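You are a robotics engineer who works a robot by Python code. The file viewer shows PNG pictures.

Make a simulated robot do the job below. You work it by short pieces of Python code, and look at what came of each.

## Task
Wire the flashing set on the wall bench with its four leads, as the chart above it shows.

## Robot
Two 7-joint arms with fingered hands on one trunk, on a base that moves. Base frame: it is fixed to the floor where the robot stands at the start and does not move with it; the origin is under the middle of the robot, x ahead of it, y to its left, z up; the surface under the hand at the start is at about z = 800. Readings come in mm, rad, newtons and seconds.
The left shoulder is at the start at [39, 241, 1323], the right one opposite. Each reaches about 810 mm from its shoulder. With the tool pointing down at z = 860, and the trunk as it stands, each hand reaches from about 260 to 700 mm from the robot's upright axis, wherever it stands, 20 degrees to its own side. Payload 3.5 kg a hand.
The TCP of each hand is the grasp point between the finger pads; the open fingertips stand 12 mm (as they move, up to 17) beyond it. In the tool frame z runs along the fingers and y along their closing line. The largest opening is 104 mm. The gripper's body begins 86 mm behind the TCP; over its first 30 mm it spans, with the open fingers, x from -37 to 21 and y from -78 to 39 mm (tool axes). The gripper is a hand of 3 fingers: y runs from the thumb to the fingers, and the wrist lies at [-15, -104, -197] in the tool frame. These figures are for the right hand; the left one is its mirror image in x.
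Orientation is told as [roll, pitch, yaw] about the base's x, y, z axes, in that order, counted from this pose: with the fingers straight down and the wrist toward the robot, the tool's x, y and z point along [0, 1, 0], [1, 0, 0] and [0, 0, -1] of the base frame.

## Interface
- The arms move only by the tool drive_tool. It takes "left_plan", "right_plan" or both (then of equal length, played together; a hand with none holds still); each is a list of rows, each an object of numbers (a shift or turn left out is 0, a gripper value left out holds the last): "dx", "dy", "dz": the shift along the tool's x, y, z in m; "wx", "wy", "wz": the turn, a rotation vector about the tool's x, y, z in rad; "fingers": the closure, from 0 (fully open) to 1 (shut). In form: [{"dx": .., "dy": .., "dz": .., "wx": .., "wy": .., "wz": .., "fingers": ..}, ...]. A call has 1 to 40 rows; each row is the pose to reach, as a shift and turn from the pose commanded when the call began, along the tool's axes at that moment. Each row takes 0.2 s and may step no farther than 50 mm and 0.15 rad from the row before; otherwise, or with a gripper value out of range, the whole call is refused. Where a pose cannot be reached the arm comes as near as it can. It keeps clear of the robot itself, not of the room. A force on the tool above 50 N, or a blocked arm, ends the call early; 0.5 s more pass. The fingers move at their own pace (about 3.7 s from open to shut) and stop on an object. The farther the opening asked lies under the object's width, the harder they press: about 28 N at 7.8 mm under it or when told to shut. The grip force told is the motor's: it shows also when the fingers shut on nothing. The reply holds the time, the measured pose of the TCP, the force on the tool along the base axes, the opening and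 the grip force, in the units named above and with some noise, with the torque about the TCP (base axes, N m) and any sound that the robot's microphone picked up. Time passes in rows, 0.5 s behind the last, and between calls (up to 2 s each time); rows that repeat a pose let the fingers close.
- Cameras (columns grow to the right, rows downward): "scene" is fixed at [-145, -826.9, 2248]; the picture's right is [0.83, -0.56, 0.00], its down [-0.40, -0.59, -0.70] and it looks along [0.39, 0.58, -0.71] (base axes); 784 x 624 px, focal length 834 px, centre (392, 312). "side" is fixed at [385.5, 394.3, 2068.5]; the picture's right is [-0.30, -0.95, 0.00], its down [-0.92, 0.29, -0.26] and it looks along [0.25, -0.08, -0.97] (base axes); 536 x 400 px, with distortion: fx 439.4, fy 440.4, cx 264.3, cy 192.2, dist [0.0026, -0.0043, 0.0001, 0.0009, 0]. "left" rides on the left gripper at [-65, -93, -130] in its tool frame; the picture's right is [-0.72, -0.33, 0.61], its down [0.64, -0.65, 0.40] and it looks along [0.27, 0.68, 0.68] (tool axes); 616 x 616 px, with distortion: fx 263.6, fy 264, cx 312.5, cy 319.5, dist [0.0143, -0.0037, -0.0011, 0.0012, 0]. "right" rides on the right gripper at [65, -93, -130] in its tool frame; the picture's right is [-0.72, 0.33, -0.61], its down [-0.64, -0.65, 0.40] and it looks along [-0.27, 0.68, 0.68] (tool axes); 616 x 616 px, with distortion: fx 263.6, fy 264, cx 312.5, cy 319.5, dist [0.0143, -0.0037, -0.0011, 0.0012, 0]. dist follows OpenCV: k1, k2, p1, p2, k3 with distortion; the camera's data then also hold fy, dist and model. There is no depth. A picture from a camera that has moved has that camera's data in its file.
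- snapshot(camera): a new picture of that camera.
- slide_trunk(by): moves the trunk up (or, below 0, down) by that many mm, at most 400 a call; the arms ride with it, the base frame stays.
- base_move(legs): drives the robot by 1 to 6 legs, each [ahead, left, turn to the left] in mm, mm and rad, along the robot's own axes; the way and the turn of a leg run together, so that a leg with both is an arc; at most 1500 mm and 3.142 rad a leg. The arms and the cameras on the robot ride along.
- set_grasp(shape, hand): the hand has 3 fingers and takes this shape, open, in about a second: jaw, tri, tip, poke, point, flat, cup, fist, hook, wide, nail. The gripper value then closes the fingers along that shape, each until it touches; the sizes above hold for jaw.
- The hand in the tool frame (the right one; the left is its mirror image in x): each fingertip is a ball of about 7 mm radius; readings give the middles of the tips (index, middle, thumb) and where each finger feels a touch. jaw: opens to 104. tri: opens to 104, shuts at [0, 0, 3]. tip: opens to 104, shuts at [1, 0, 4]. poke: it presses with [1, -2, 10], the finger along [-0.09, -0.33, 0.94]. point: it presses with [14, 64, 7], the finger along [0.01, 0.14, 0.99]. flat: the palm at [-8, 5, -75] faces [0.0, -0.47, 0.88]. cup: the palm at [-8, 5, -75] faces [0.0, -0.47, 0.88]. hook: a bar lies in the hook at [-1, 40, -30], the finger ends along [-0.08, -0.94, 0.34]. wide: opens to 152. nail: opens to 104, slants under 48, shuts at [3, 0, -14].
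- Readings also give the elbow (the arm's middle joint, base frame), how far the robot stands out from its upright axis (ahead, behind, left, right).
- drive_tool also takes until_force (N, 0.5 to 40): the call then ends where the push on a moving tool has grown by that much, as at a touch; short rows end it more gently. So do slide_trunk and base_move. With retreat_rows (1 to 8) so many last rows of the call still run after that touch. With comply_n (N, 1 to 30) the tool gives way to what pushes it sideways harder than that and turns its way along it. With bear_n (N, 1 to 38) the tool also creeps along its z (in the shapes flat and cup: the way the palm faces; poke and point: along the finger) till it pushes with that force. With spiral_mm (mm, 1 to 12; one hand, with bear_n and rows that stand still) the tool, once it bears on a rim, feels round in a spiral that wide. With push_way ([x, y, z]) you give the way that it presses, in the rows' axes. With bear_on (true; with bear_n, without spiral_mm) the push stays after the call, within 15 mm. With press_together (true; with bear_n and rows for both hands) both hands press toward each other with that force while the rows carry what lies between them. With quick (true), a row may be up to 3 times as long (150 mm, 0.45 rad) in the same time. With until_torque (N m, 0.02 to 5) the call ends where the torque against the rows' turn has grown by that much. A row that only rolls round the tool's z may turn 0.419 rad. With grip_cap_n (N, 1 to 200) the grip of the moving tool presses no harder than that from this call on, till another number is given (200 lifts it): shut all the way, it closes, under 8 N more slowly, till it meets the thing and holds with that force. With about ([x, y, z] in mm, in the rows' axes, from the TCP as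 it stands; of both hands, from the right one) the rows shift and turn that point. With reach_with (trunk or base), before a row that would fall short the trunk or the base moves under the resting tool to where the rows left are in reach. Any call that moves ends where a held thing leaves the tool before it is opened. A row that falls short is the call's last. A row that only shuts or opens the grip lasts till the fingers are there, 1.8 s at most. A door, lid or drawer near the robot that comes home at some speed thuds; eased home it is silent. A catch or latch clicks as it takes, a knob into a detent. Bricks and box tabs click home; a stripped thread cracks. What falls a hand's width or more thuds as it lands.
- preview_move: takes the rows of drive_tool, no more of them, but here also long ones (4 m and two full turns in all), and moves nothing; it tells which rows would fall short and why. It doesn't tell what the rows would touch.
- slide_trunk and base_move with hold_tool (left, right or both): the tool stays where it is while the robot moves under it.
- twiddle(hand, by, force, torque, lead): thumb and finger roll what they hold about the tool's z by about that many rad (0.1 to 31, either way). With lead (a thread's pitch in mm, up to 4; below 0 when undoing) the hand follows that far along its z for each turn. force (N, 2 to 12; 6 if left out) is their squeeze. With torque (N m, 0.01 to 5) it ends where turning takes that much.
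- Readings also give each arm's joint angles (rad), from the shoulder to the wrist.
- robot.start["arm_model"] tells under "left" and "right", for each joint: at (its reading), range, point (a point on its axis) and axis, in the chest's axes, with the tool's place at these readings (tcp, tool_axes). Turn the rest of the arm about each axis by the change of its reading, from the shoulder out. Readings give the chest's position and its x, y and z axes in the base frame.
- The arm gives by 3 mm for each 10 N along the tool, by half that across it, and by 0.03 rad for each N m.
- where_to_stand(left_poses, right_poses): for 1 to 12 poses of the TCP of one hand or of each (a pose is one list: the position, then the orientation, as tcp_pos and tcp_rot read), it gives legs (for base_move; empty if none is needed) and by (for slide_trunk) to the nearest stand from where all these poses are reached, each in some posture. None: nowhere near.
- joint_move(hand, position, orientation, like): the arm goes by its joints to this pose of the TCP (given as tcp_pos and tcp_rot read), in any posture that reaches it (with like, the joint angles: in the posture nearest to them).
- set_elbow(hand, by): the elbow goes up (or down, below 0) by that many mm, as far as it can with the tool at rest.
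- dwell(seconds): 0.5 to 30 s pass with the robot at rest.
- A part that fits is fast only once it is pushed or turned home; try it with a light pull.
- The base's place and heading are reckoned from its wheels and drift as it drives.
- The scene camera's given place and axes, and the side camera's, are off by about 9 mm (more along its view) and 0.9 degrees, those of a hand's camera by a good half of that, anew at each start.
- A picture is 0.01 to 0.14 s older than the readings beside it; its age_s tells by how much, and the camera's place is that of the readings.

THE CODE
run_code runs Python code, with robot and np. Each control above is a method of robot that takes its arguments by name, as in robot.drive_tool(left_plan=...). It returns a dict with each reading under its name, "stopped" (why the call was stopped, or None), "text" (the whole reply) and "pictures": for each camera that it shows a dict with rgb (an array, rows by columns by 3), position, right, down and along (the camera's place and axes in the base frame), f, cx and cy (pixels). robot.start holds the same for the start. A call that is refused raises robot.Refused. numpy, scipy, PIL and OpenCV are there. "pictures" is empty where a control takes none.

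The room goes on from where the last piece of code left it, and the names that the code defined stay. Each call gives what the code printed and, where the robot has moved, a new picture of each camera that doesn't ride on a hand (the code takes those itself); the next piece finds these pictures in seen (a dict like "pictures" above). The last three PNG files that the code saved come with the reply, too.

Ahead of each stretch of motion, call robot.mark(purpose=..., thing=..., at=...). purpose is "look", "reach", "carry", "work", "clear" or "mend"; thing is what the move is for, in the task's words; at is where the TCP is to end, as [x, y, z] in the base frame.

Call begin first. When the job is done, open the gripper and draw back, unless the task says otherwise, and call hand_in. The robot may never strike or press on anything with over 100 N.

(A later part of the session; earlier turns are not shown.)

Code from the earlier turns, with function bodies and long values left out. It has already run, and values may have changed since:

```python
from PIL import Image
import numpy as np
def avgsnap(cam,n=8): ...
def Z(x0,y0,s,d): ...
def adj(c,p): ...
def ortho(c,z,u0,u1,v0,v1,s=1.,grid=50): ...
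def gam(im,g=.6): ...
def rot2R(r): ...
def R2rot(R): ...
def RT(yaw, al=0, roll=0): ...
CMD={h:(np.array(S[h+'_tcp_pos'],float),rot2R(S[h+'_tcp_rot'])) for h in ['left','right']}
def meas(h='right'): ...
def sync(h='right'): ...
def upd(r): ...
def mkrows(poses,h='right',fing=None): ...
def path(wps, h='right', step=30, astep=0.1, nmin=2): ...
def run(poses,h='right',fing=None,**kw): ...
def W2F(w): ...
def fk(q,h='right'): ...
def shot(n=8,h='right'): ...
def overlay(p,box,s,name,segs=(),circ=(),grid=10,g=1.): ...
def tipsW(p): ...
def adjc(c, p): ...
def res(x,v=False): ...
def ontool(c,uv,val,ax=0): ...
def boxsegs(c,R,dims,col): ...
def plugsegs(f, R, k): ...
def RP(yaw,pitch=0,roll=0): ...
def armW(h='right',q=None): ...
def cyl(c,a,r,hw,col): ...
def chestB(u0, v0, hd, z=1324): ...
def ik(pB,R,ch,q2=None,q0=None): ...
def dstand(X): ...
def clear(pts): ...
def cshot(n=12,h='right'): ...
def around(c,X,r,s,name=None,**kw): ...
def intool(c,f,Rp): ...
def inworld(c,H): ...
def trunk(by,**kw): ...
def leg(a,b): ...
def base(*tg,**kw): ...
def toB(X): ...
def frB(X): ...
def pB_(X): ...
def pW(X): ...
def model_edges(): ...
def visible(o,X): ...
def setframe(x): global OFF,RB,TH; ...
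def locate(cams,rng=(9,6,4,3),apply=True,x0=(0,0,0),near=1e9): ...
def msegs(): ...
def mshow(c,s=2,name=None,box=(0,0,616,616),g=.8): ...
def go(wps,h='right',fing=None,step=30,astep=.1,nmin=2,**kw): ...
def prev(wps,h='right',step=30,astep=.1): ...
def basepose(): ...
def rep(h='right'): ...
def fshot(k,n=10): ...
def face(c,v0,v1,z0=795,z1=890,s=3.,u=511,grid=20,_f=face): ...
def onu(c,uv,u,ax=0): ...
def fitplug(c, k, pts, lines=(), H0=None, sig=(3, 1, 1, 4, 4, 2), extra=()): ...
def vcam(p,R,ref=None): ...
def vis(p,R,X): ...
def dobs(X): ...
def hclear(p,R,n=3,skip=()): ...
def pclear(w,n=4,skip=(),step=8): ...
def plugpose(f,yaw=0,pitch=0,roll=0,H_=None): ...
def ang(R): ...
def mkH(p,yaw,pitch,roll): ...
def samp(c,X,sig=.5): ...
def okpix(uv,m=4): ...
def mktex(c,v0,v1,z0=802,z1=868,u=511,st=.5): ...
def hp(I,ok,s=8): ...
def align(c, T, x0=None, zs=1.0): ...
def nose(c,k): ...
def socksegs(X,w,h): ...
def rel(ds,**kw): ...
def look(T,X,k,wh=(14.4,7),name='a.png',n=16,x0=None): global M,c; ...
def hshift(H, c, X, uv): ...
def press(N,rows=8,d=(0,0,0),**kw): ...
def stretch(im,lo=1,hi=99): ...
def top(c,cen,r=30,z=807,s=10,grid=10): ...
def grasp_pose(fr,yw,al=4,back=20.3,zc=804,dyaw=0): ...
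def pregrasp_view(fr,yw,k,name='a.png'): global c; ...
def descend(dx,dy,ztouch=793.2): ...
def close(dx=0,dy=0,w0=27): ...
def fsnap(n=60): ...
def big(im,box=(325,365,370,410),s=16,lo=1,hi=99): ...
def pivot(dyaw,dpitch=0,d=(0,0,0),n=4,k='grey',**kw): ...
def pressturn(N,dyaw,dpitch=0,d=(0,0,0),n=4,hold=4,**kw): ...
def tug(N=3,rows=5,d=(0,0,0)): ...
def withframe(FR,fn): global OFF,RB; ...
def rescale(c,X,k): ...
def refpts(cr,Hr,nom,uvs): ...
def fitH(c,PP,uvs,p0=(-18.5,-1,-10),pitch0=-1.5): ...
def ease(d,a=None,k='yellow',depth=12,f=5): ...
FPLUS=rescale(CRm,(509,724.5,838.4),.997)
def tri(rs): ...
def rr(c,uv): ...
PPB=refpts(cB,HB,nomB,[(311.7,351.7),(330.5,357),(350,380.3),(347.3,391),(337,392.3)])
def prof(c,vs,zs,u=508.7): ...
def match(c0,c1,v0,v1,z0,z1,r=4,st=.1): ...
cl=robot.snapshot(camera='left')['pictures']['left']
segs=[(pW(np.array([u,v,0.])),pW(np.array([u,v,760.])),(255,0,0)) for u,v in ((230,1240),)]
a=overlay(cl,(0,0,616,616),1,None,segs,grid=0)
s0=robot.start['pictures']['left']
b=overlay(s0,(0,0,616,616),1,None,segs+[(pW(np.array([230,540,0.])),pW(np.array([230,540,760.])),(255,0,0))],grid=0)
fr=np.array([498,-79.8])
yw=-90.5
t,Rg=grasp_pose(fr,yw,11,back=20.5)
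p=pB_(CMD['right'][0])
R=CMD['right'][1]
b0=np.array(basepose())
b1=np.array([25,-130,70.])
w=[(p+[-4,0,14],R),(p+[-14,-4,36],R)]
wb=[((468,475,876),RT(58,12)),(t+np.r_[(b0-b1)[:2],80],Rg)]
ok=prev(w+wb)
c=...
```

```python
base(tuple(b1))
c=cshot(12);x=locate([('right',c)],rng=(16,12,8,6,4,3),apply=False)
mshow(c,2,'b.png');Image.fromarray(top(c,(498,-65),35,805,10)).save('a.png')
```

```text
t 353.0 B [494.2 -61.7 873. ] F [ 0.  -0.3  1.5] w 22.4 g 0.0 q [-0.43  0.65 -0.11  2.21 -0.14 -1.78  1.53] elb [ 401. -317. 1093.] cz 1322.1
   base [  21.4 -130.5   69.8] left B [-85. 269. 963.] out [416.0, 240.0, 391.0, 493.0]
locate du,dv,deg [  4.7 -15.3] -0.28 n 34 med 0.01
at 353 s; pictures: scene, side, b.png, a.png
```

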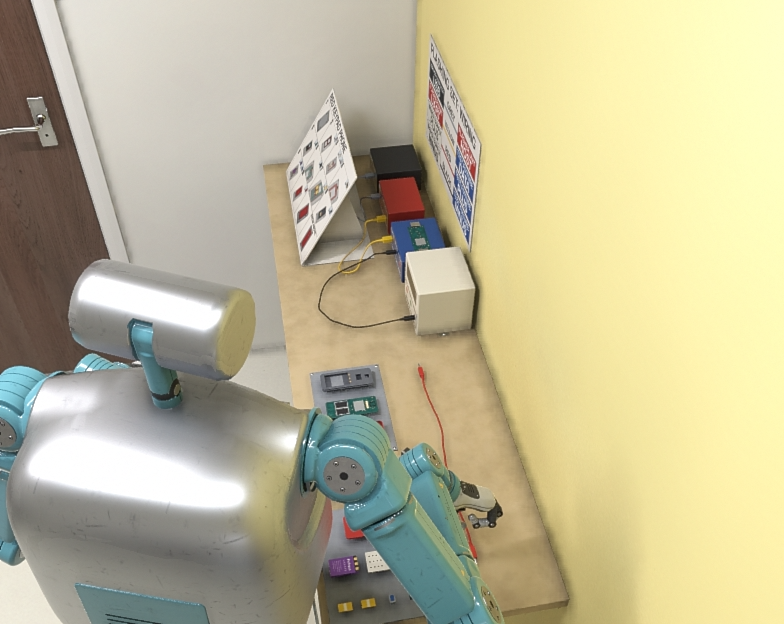

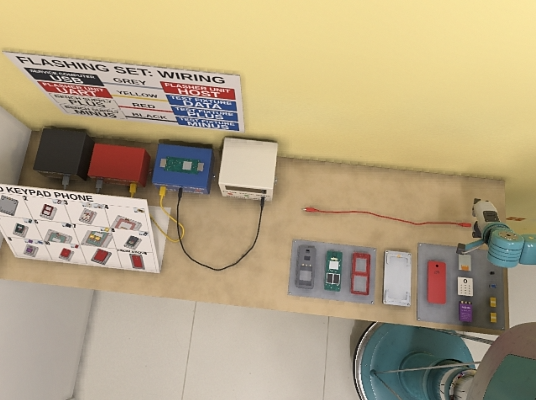

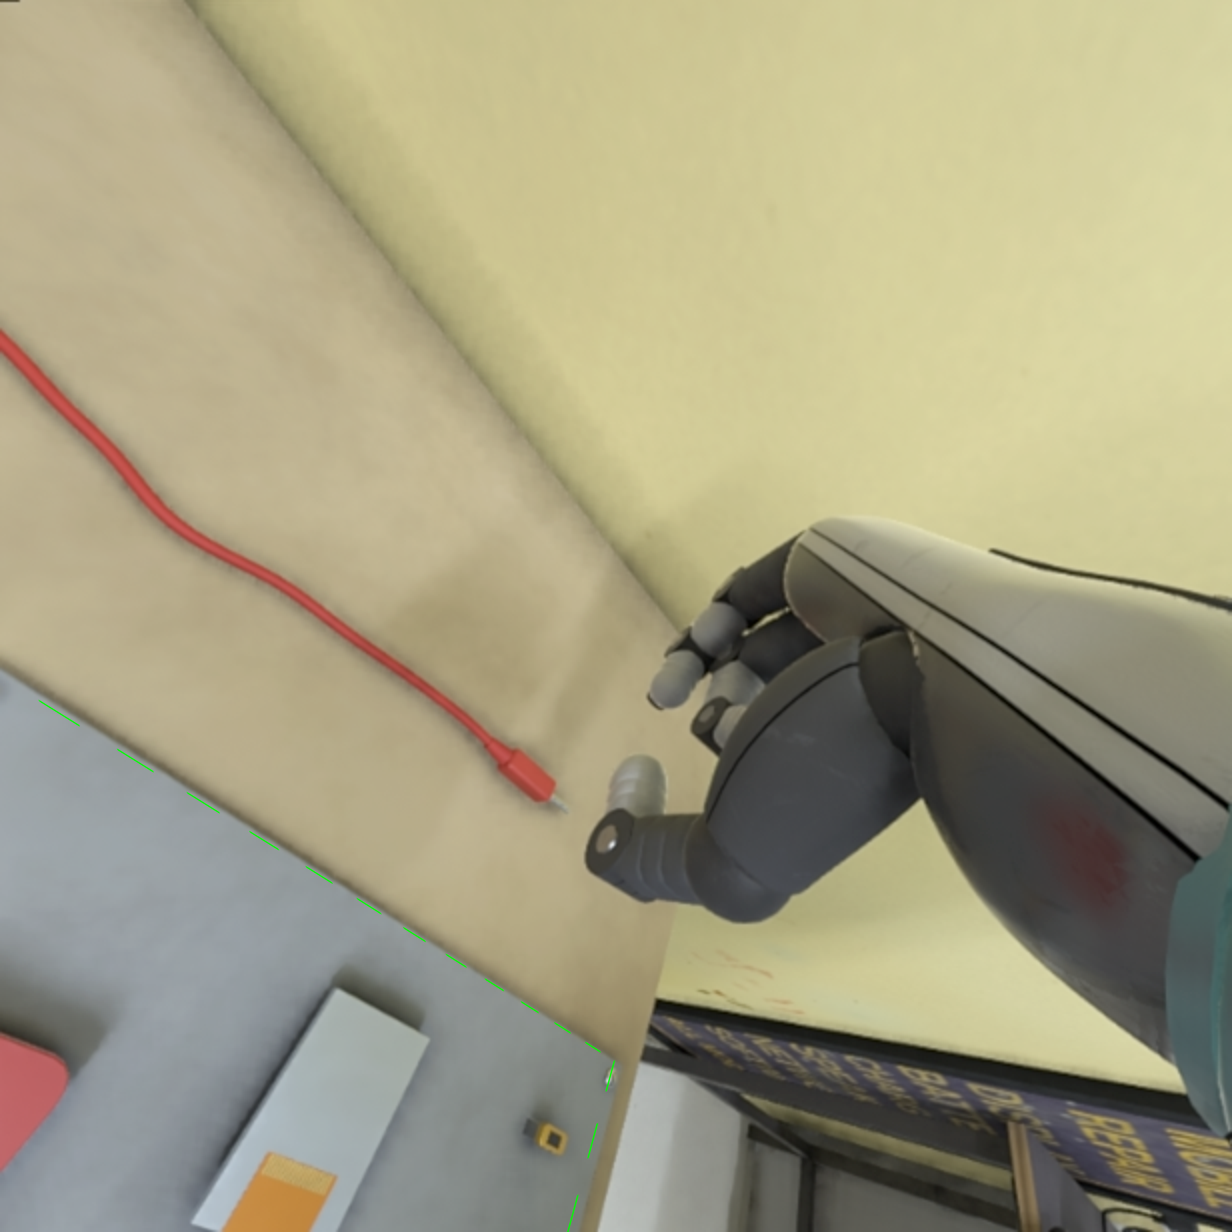

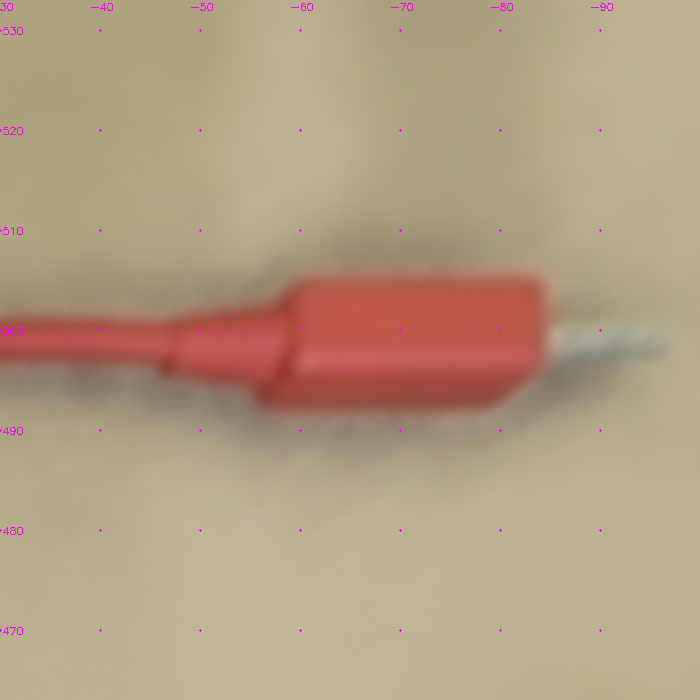

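```python
for al in (9,11,13):
    p,R=plugpose(FPLUS,H_=mkH((-17.5,-1.5,-7),0,al-4,0));print(al,hclear(p,R,5,('nose',)))
fr=np.array([498.7,-82.7]);yw=-90
t,Rg=grasp_pose(fr,yw,12,back=20.3);t=t+[1,0,0]
go([(t+[0,0,36],Rg),(t+[0,0,14],Rg)],step=12)
pregrasp_view(fr,yw,'banana')
Image.fromarray(top(c,(498,-68),32,805,10)).save('c.png')
```

```text
9 [(3, 'mPIP', 'boxb'), (5, 'flange', 'boxw'), (7, 'mDIP', 'boxb'), (13, 'knuck', 'boxb'), (15, 'iDIP', 'boxb')]
11 [(3, 'mPIP', 'boxb'), (7, 'flange', 'boxw'), (8, 'mDIP', 'boxb'), (14, 'knuck', 'boxb'), (15, 'tIP', 'boxb')]
13 [(4, 'mPIP', 'boxb'), (9, 'mDIP', 'boxb'), (10, 'flange', 'boxw'), (15, 'knuck', 'boxb'), (16, 'iDIP', 'boxb')]
t 354.8 B [498.8 -66.7 807.2] F [-0.2  0.5  0.5] w 22.4 g 0.0 q [-0.4   0.59 -0.17  1.97 -0.2  -1.6   1.56] elb [ 388. -308. 1084.] cz 1322.1
tcp [498.4 -66.2 807.8] plug in tool [-15.513   0.227   6.414]
at 355 s; pictures: scene, side, a.png, c.png
```

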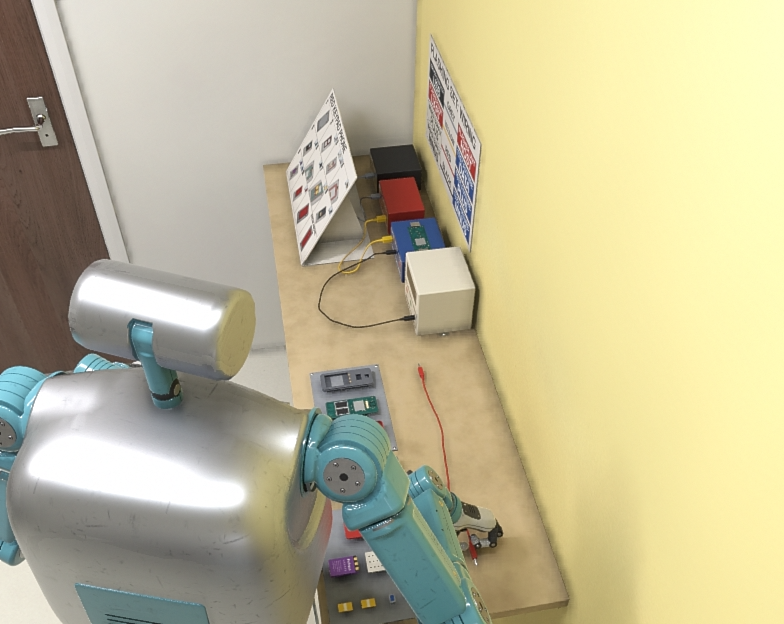

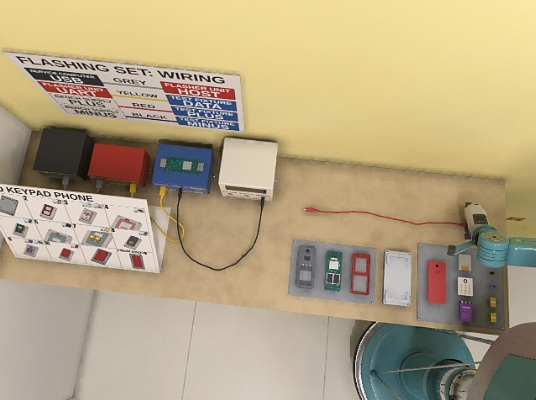

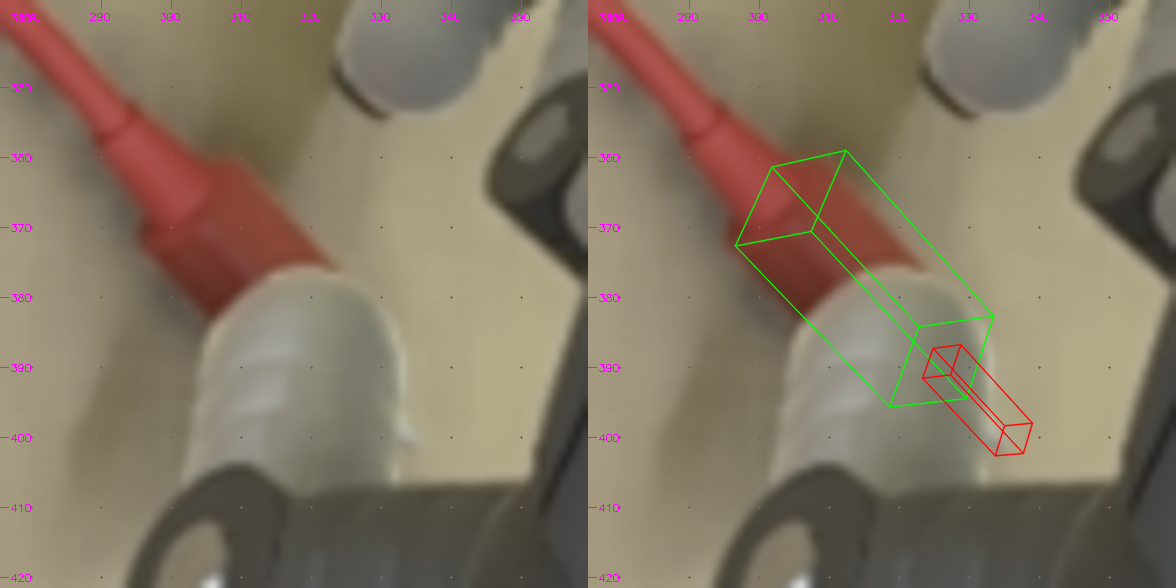

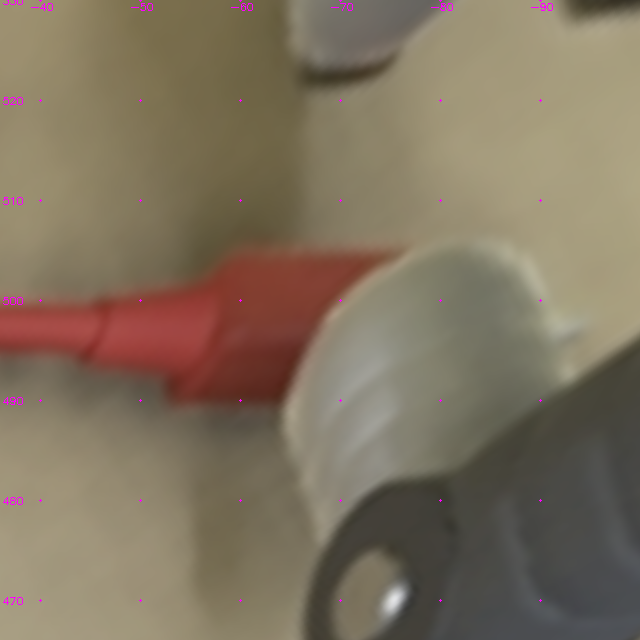

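```python
fr=np.array([497.2,-81.3])
descend(1.8,-0.3,794.7)
pregrasp_view(fr,yw,'banana');cR=c
```

```text
t 356.9 B [499.5 -65.2 795.2] F [0.3 0.  1.7] w 21.9 g 0.0 q [-0.38  0.58 -0.2   1.92 -0.21 -1.56  1.58] elb [ 385. -306. 1080.] cz 1321.8
   > right_touch: [[6.9, 13.6, -7.1], -, -]
   > stopped in row 8 (right hand): the force on the tool changed by as much as was asked; the commanded pose now lies on the row's line, as far along as the tool got
tcp [499.5 -65.9 795.3] plug in tool [-16.998  -2.328  -6.037]
at 357 s; pictures: scene, side, a.png
```

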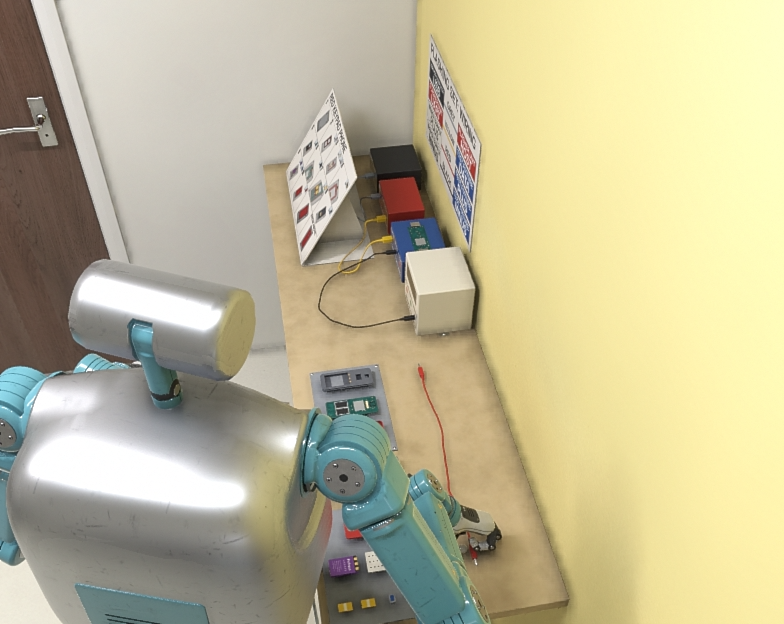

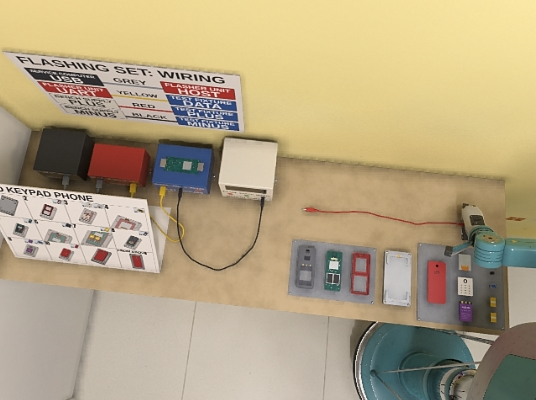

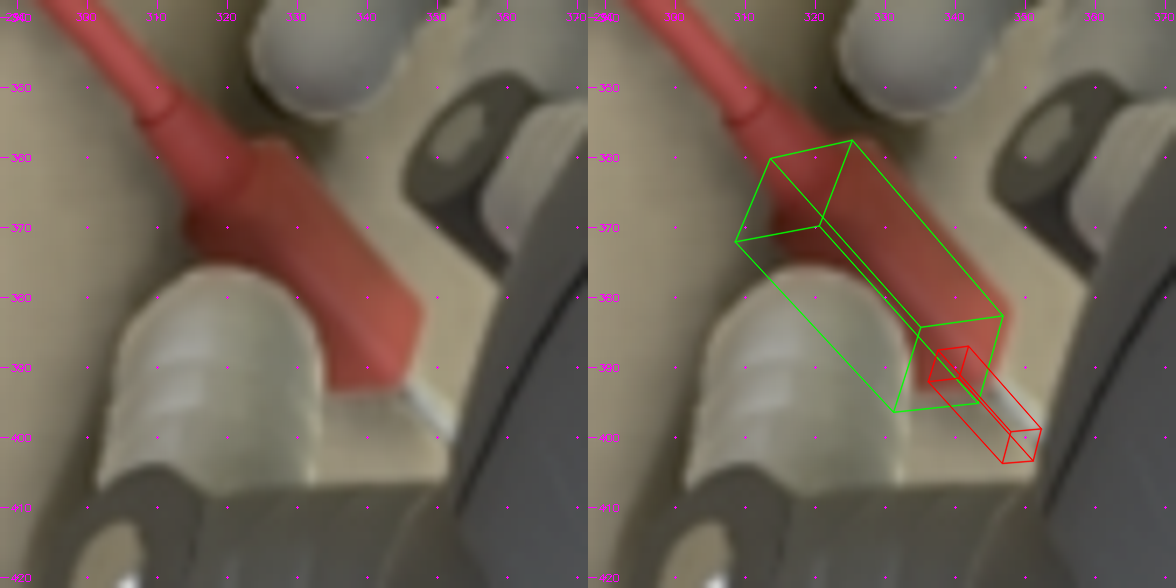

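```python
close(0.6,0.2)
robot.mark(purpose='carry',thing='red lead, first plug, to the fixture PLUS',at=pW(np.array([490,725,830.])).round().tolist())
pB=pB_(CMD['right'][0]); go([(pB+[0,1,12],Rg),(pB+[0,8,45],Rg)],step=8,grip_cap_n=20); sync()
c=cshot(12)
Image.fromarray(np.hstack([overlay(x,(300,340,365,405),10,None,(),g=.7,grid=5) for x in (cR,c)])).save('a.png')
w=[((493,30,940),RT(5,-3)),((485,165,1075),RT(12,-30)),((476,270,1180),RT(16,-46)),((470,325,1245),RT(18,-55))]
w2=[((468,365,1243),RT(19,-55)),((456,402,1185),RT(22,-51)),((440,440,1110),RT(30,-38)),((428,470,1030),RT(42,-18))]
print(prev(w),pclear(w+w2))
q=None
for p,R in w+w2:
    q,e,pts=ik(p,R,chestB(*basepose()),None,q);print('  ',np.round(q,2),round(e,1),pts[3].round())
```

```text
t 359.3 B [498.3 -66.6 794.4] F [1.2 0.1 3. ] w 6.9 g 4.4 q [-0.38  0.58 -0.2   1.92 -0.22 -1.56  1.58] elb [ 386. -306. 1077.] cz 1321.8
   > meanF B [0.8 0.1 3.1]
   > right_touch: [[3.7, 6.9, -9.6], -, [3.0, -5.7, -14.5]]
t 361.2 B [499.5 -57.7 837.5] F [-0.2  0.8 -0.8] w 5.2 g 8.4 q [-0.38  0.61 -0.15  2.06 -0.17 -1.7   1.52] elb [ 393. -303. 1079.] cz 1321.8
   > right_touch: [[0.9, 2.7, -11.6], -, [0.6, -7.5, -11.8]]
True [(53, ('iDIP', 'table')), (56, ('nose', 'table')), (58, ('tIP', 'table')), (65, ('mPIP', 'table'))]
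   [-0.23  0.63 -0.08  2.31 -0.07 -1.78  1.46] 0.0 [ 411. -278. 1080.]
   [ 0.13  0.57 -0.01  2.38  0.15 -1.71  1.44] 0.0 [ 429. -189. 1071.]
   [ 0.51  0.45 -0.07  2.2   0.21 -1.66  1.44] 0.0 [ 433.  -85. 1092.]
   [ 0.71  0.37 -0.09  2.05  0.23 -1.58  1.46] 0.0 [ 428.  -31. 1118.]
   [ 0.79  0.33 -0.15  1.9   0.2  -1.49  1.44] 0.0 [ 421.  -10. 1129.]
   [ 0.77  0.29 -0.22  1.72  0.17 -1.34  1.4 ] 0.0 [ 408.   -6. 1122.]
   [ 0.86  0.24 -0.35  1.4   0.2  -1.25  1.23] 0.0 [ 398.   19. 1139.]
   [ 1.06  0.11 -0.49  0.85  0.2  -1.11  0.92] 0.0 [ 371.   67. 1184.]
at 361 s; pictures: scene, side, a.png
```

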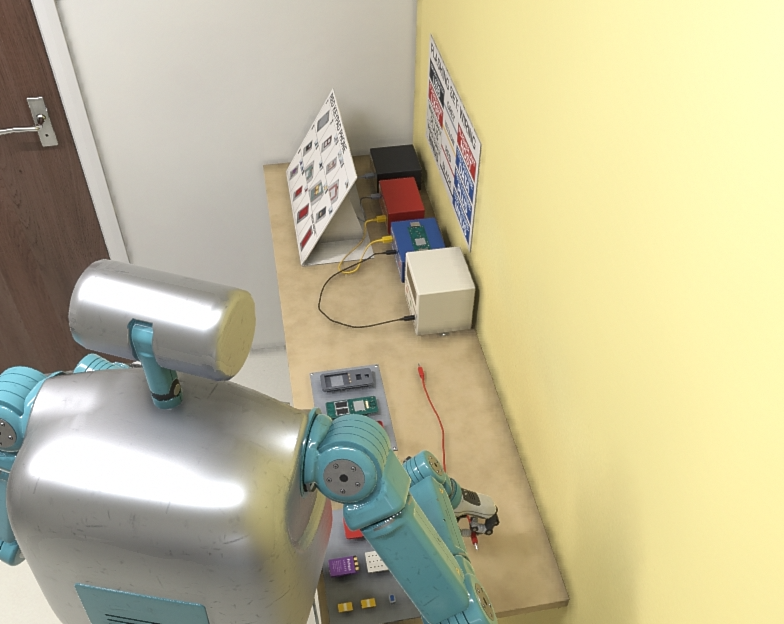

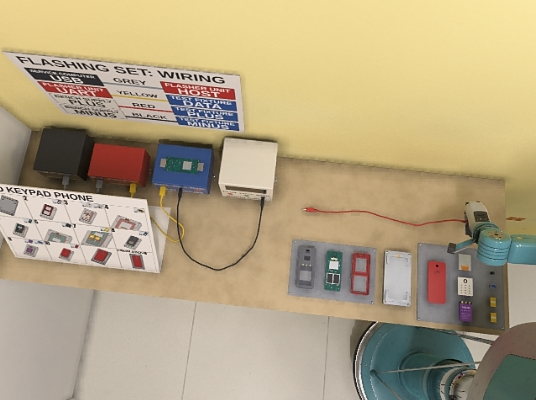

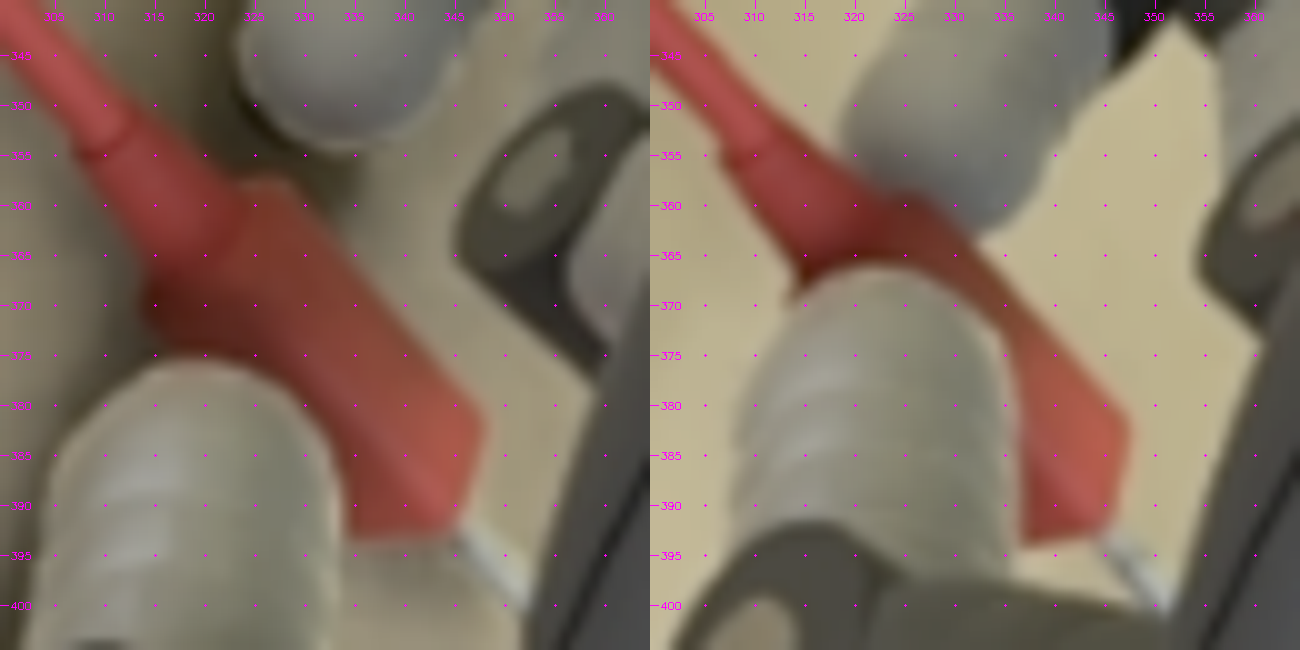

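```python
go(w,step=22,astep=.06); sync()
c2=cshot(8);sd=fshot('side',6)
Image.fromarray(np.hstack([overlay(x,(300,340,365,405),8,None,(),g=.7,grid=5) for x in (c,c2)])).save('a.png')
Image.fromarray(np.hstack([overlay(c2,(200,316,500,616),2,None,(),grid=20),overlay(sd,(290,160,390,260),6,None,())])).save('b.png')
```

```text
t 367.2 B [ 469.7  324.6 1246.3] F [-0.4 -0.1 -0.3] w 5.1 g 8.7 q [ 0.71  0.38 -0.09  2.08  0.23 -1.6   1.46] elb [ 431.  -30. 1116.] cz 1321.7
   > right_touch: [[0.8, 2.8, -10.3], -, [0.5, -6.9, -12.0]]
at 368 s; pictures: scene, side, a.png, b.png
```

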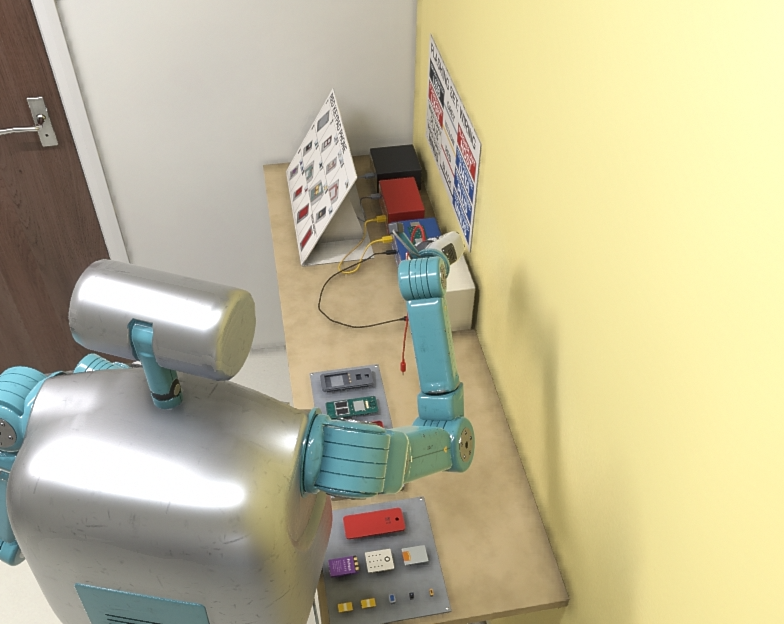

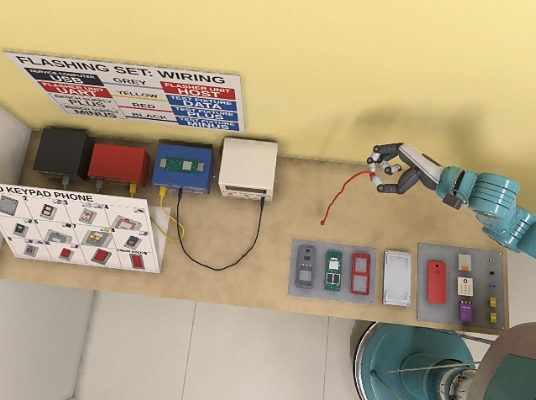

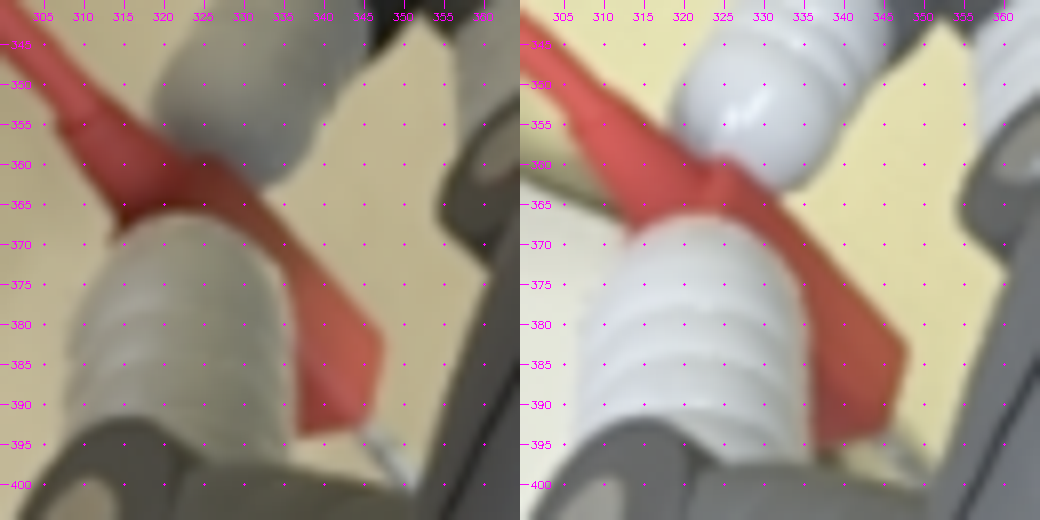

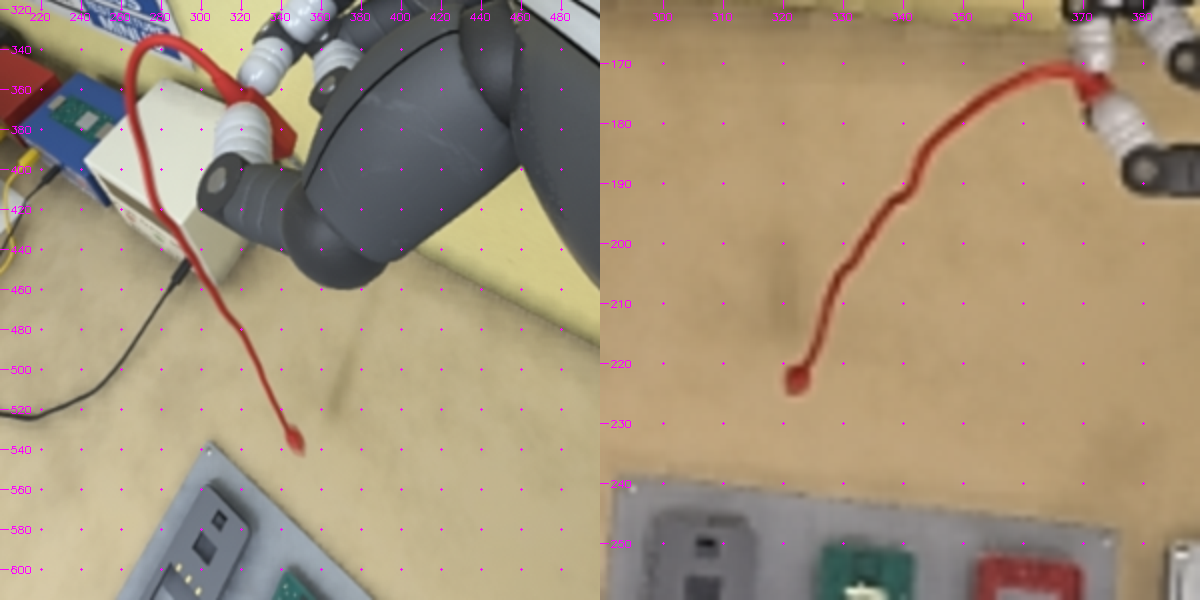

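```python
print(pB_(tri([rr(sd,(322.3,222.3)),rr(c2,(346,533.5))])).round())
w2=[((468,358,1222),RT(19,-55)),((456,398,1162),RT(22,-51)),((440,437,1088),RT(30,-38)),((428,464,1012),RT(42,-18))]
assert prev(w2)
go(w2,step=18,astep=.06); sync()
c3=cshot(8);locate([('right',c3)],rng=(16,12,8,6,4,3));sync();print(basepose())
Image.fromarray(c3['rgb'].astype(np.uint8)).save('b.png')
```

```text
[444. 360. 866.]
t 373.2 B [ 427.3  463.5 1014. ] F [-1.2  0.1 -0.5] w 5.5 g 8.8 q [ 1.    0.14 -0.52  0.93  0.21 -1.11  0.95] elb [ 374.   60. 1166.] cz 1322.1
   > right_touch: [[-0.2, 3.6, -10.2], -, [1.1, -7.1, -13.0]]
locate du,dv,deg [-2.4 -1.1] 0.18 n 575 med 0.51
(np.float64(20.90593620232458), np.float64(-128.24274818568782), np.float64(69.65307554692231))
at 373 s; pictures: scene, side, b.png
```

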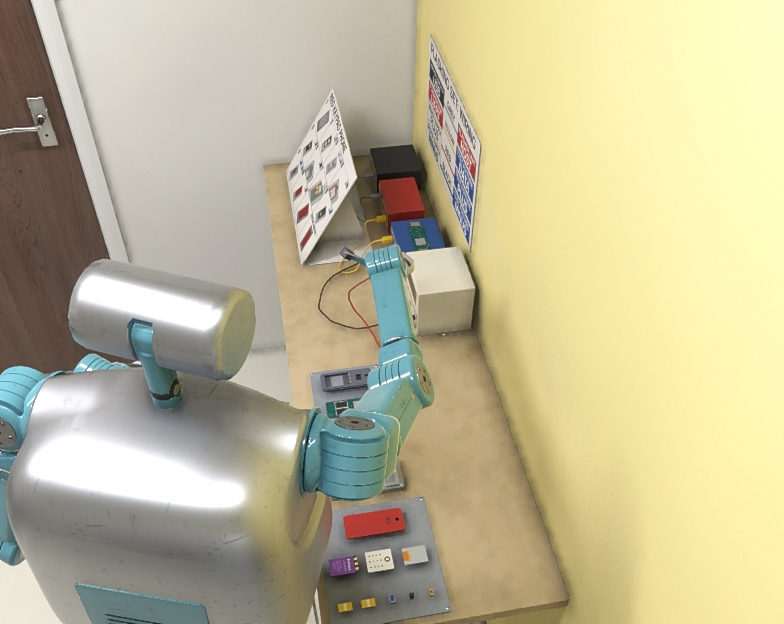

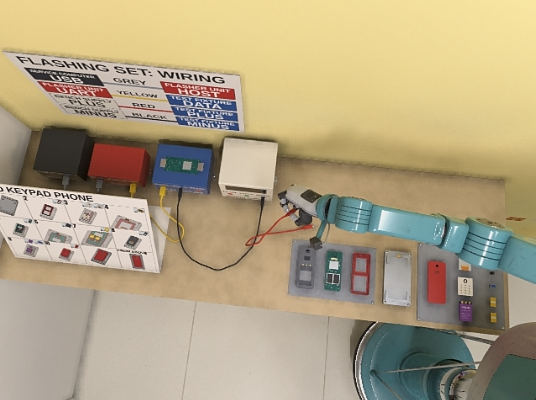

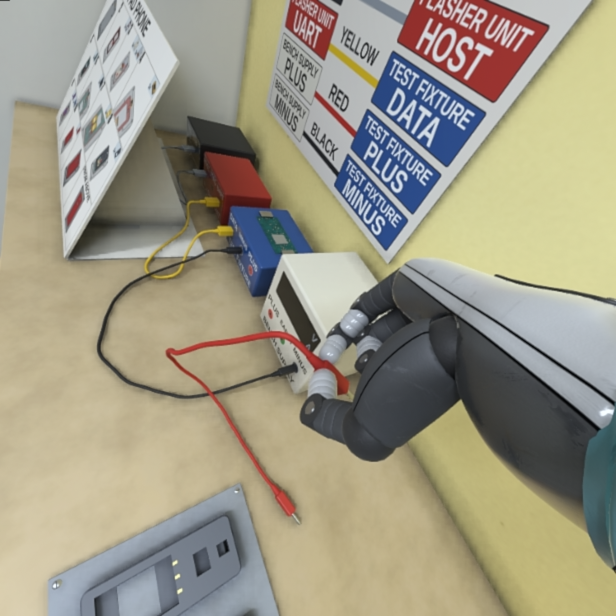

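```python
base((22,45,69.7))
base((25,290,70),hold_tool='right')
c3=cshot(12);locate([('right',c3)],rng=(16,12,8,6,4,3));sync();print(basepose())
mshow(c3,2,'b.png')
overlay(c3,(300,340,365,405),10,'a.png',(),g=.7,grid=5);
```

```text
t 375.0 B [ 430.6  636.9 1012.6] F [ 0.4  0.1 -0.2] w 5.5 g 8.6 q [ 1.    0.14 -0.52  0.93  0.21 -1.11  0.95] elb [ 379.  236. 1167.] cz 1322.6
   > right_touch: [[1.0, 3.4, -10.0], -, [0.2, -7.8, -12.8]]
   base [23.8 46.7 69.8] left B [-83. 441. 962.] out [742.0, 240.0, 392.0, 339.0]
t 380.5 B [ 433.3  633.2 1013. ] F [-0.1 -0.4 -0.7] w 5.3 g 9.2 q [ 0.26  0.62 -0.27  2.15  0.32 -1.49  1.1 ] elb [ 453.  255. 1080.] cz 1322.1
   > right_touch: [[1.4, 3.1, -10.3], -, [0.9, -7.4, -12.2]]
   base [ 30.2 286.8  69.9] left B [-81. 682. 962.] out [511.0, 240.0, 391.0, 484.0]
locate du,dv,deg [-0.2 -0.2] 0.13 n 495 med 0.57
(np.float64(29.293255177908037), np.float64(288.03979834953674), np.float64(69.75401788994624))
at 380 s; pictures: scene, side, b.png, a.png
```

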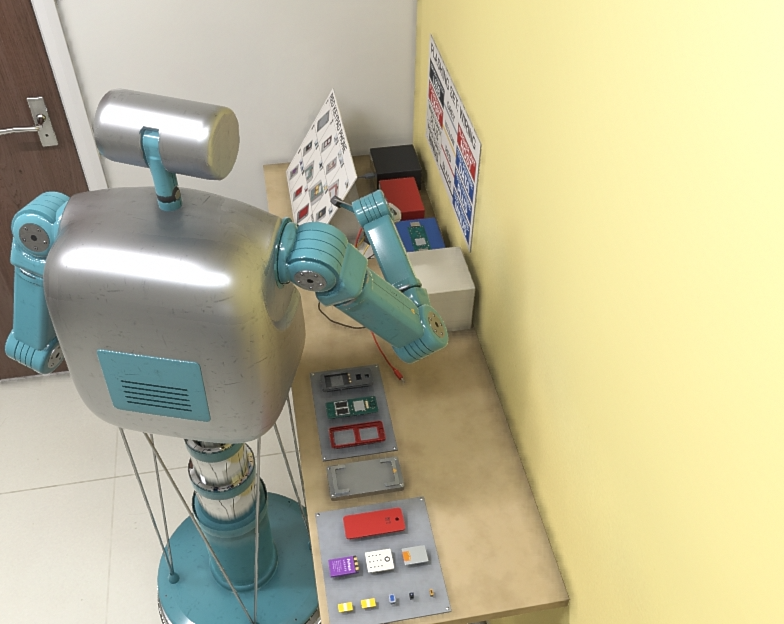

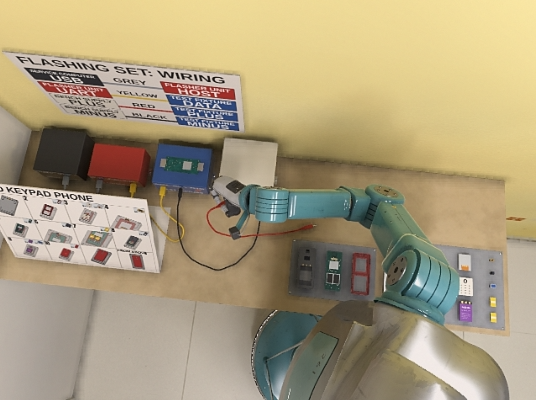

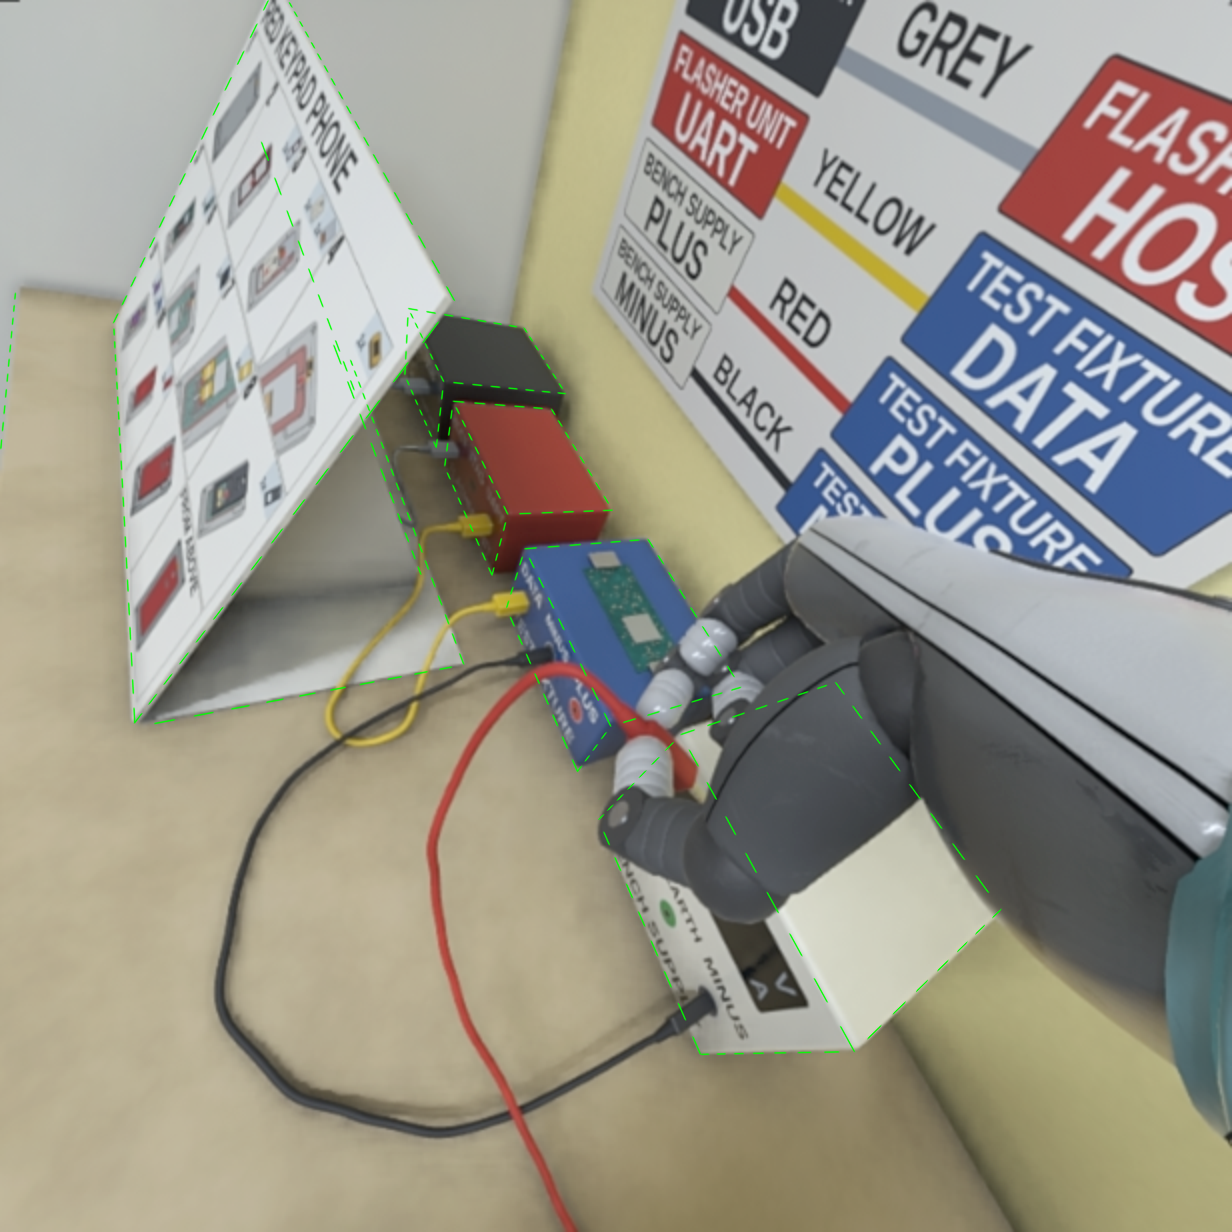

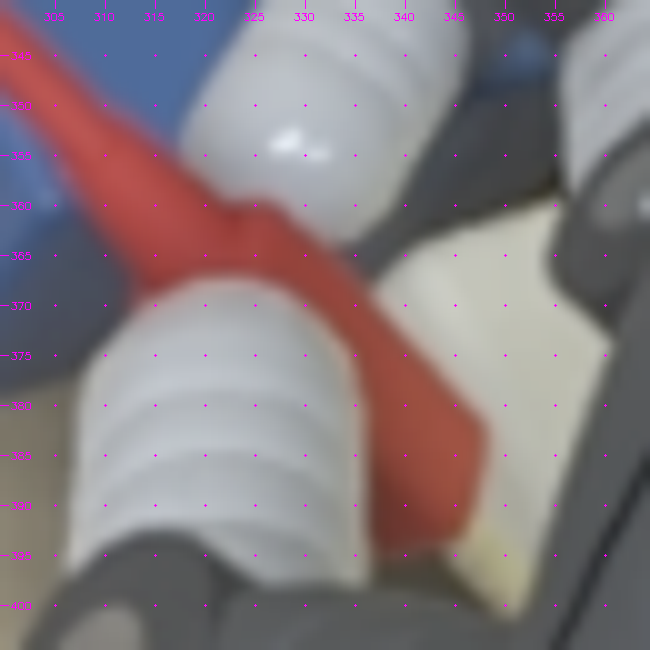

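```python
H=fitH(c3,PPB,[(309,354.5),None,(348.4,382.8),(345.8,393.6),None],(-17.7,-1.5,-6.8),9)
p,R=plugpose(FPLUS-[13+7,0,0]);print(p)
w=[((436,662,948),RT(64,-2)),((453,708,875),RT(85,11)),(p+[-6,-2,10],R),(p,R)]
cl_=pclear(w,5);print(cl_);assert prev(w) and cl_[0][0]>5
go(w,step=15,astep=.06)
c=cshot(20);mshow(c,2,'b.png')
Image.fromarray(np.hstack([overlay(x,(300,340,365,405),10,None,(),g=.6,grid=5) for x in (c3,c)])).save('a.png')
Image.fromarray(face(c,610,790,797,880,7,509,10)).save('c.png')
```

```text
fit [-0.6  0.  -0.4  0.3 -2.5 -0.1] cost 0.6 [-18.29   -1.469  -7.156]
[471.88  725.941 828.534]
[(9, ('nose', 'boxb')), (22, ('flange', 'boxw')), (24, ('mPIP', 'boxb')), (29, ('mDIP', 'boxb')), (30, ('knuck', 'boxb'))]
t 385.0 B [470.9 726.9 826.8] F [ 0.1  0.  -0.1] w 5.3 g 8.5 q [ 0.61  0.49 -0.75  1.16  0.48 -0.75  0.11] elb [ 440.  354. 1100.] cz 1323.1
   > right_touch: [[0.7, 2.7, -10.6], -, [1.6, -7.7, -11.7]]
at 385 s; pictures: scene, side, b.png, a.png, c.png
```

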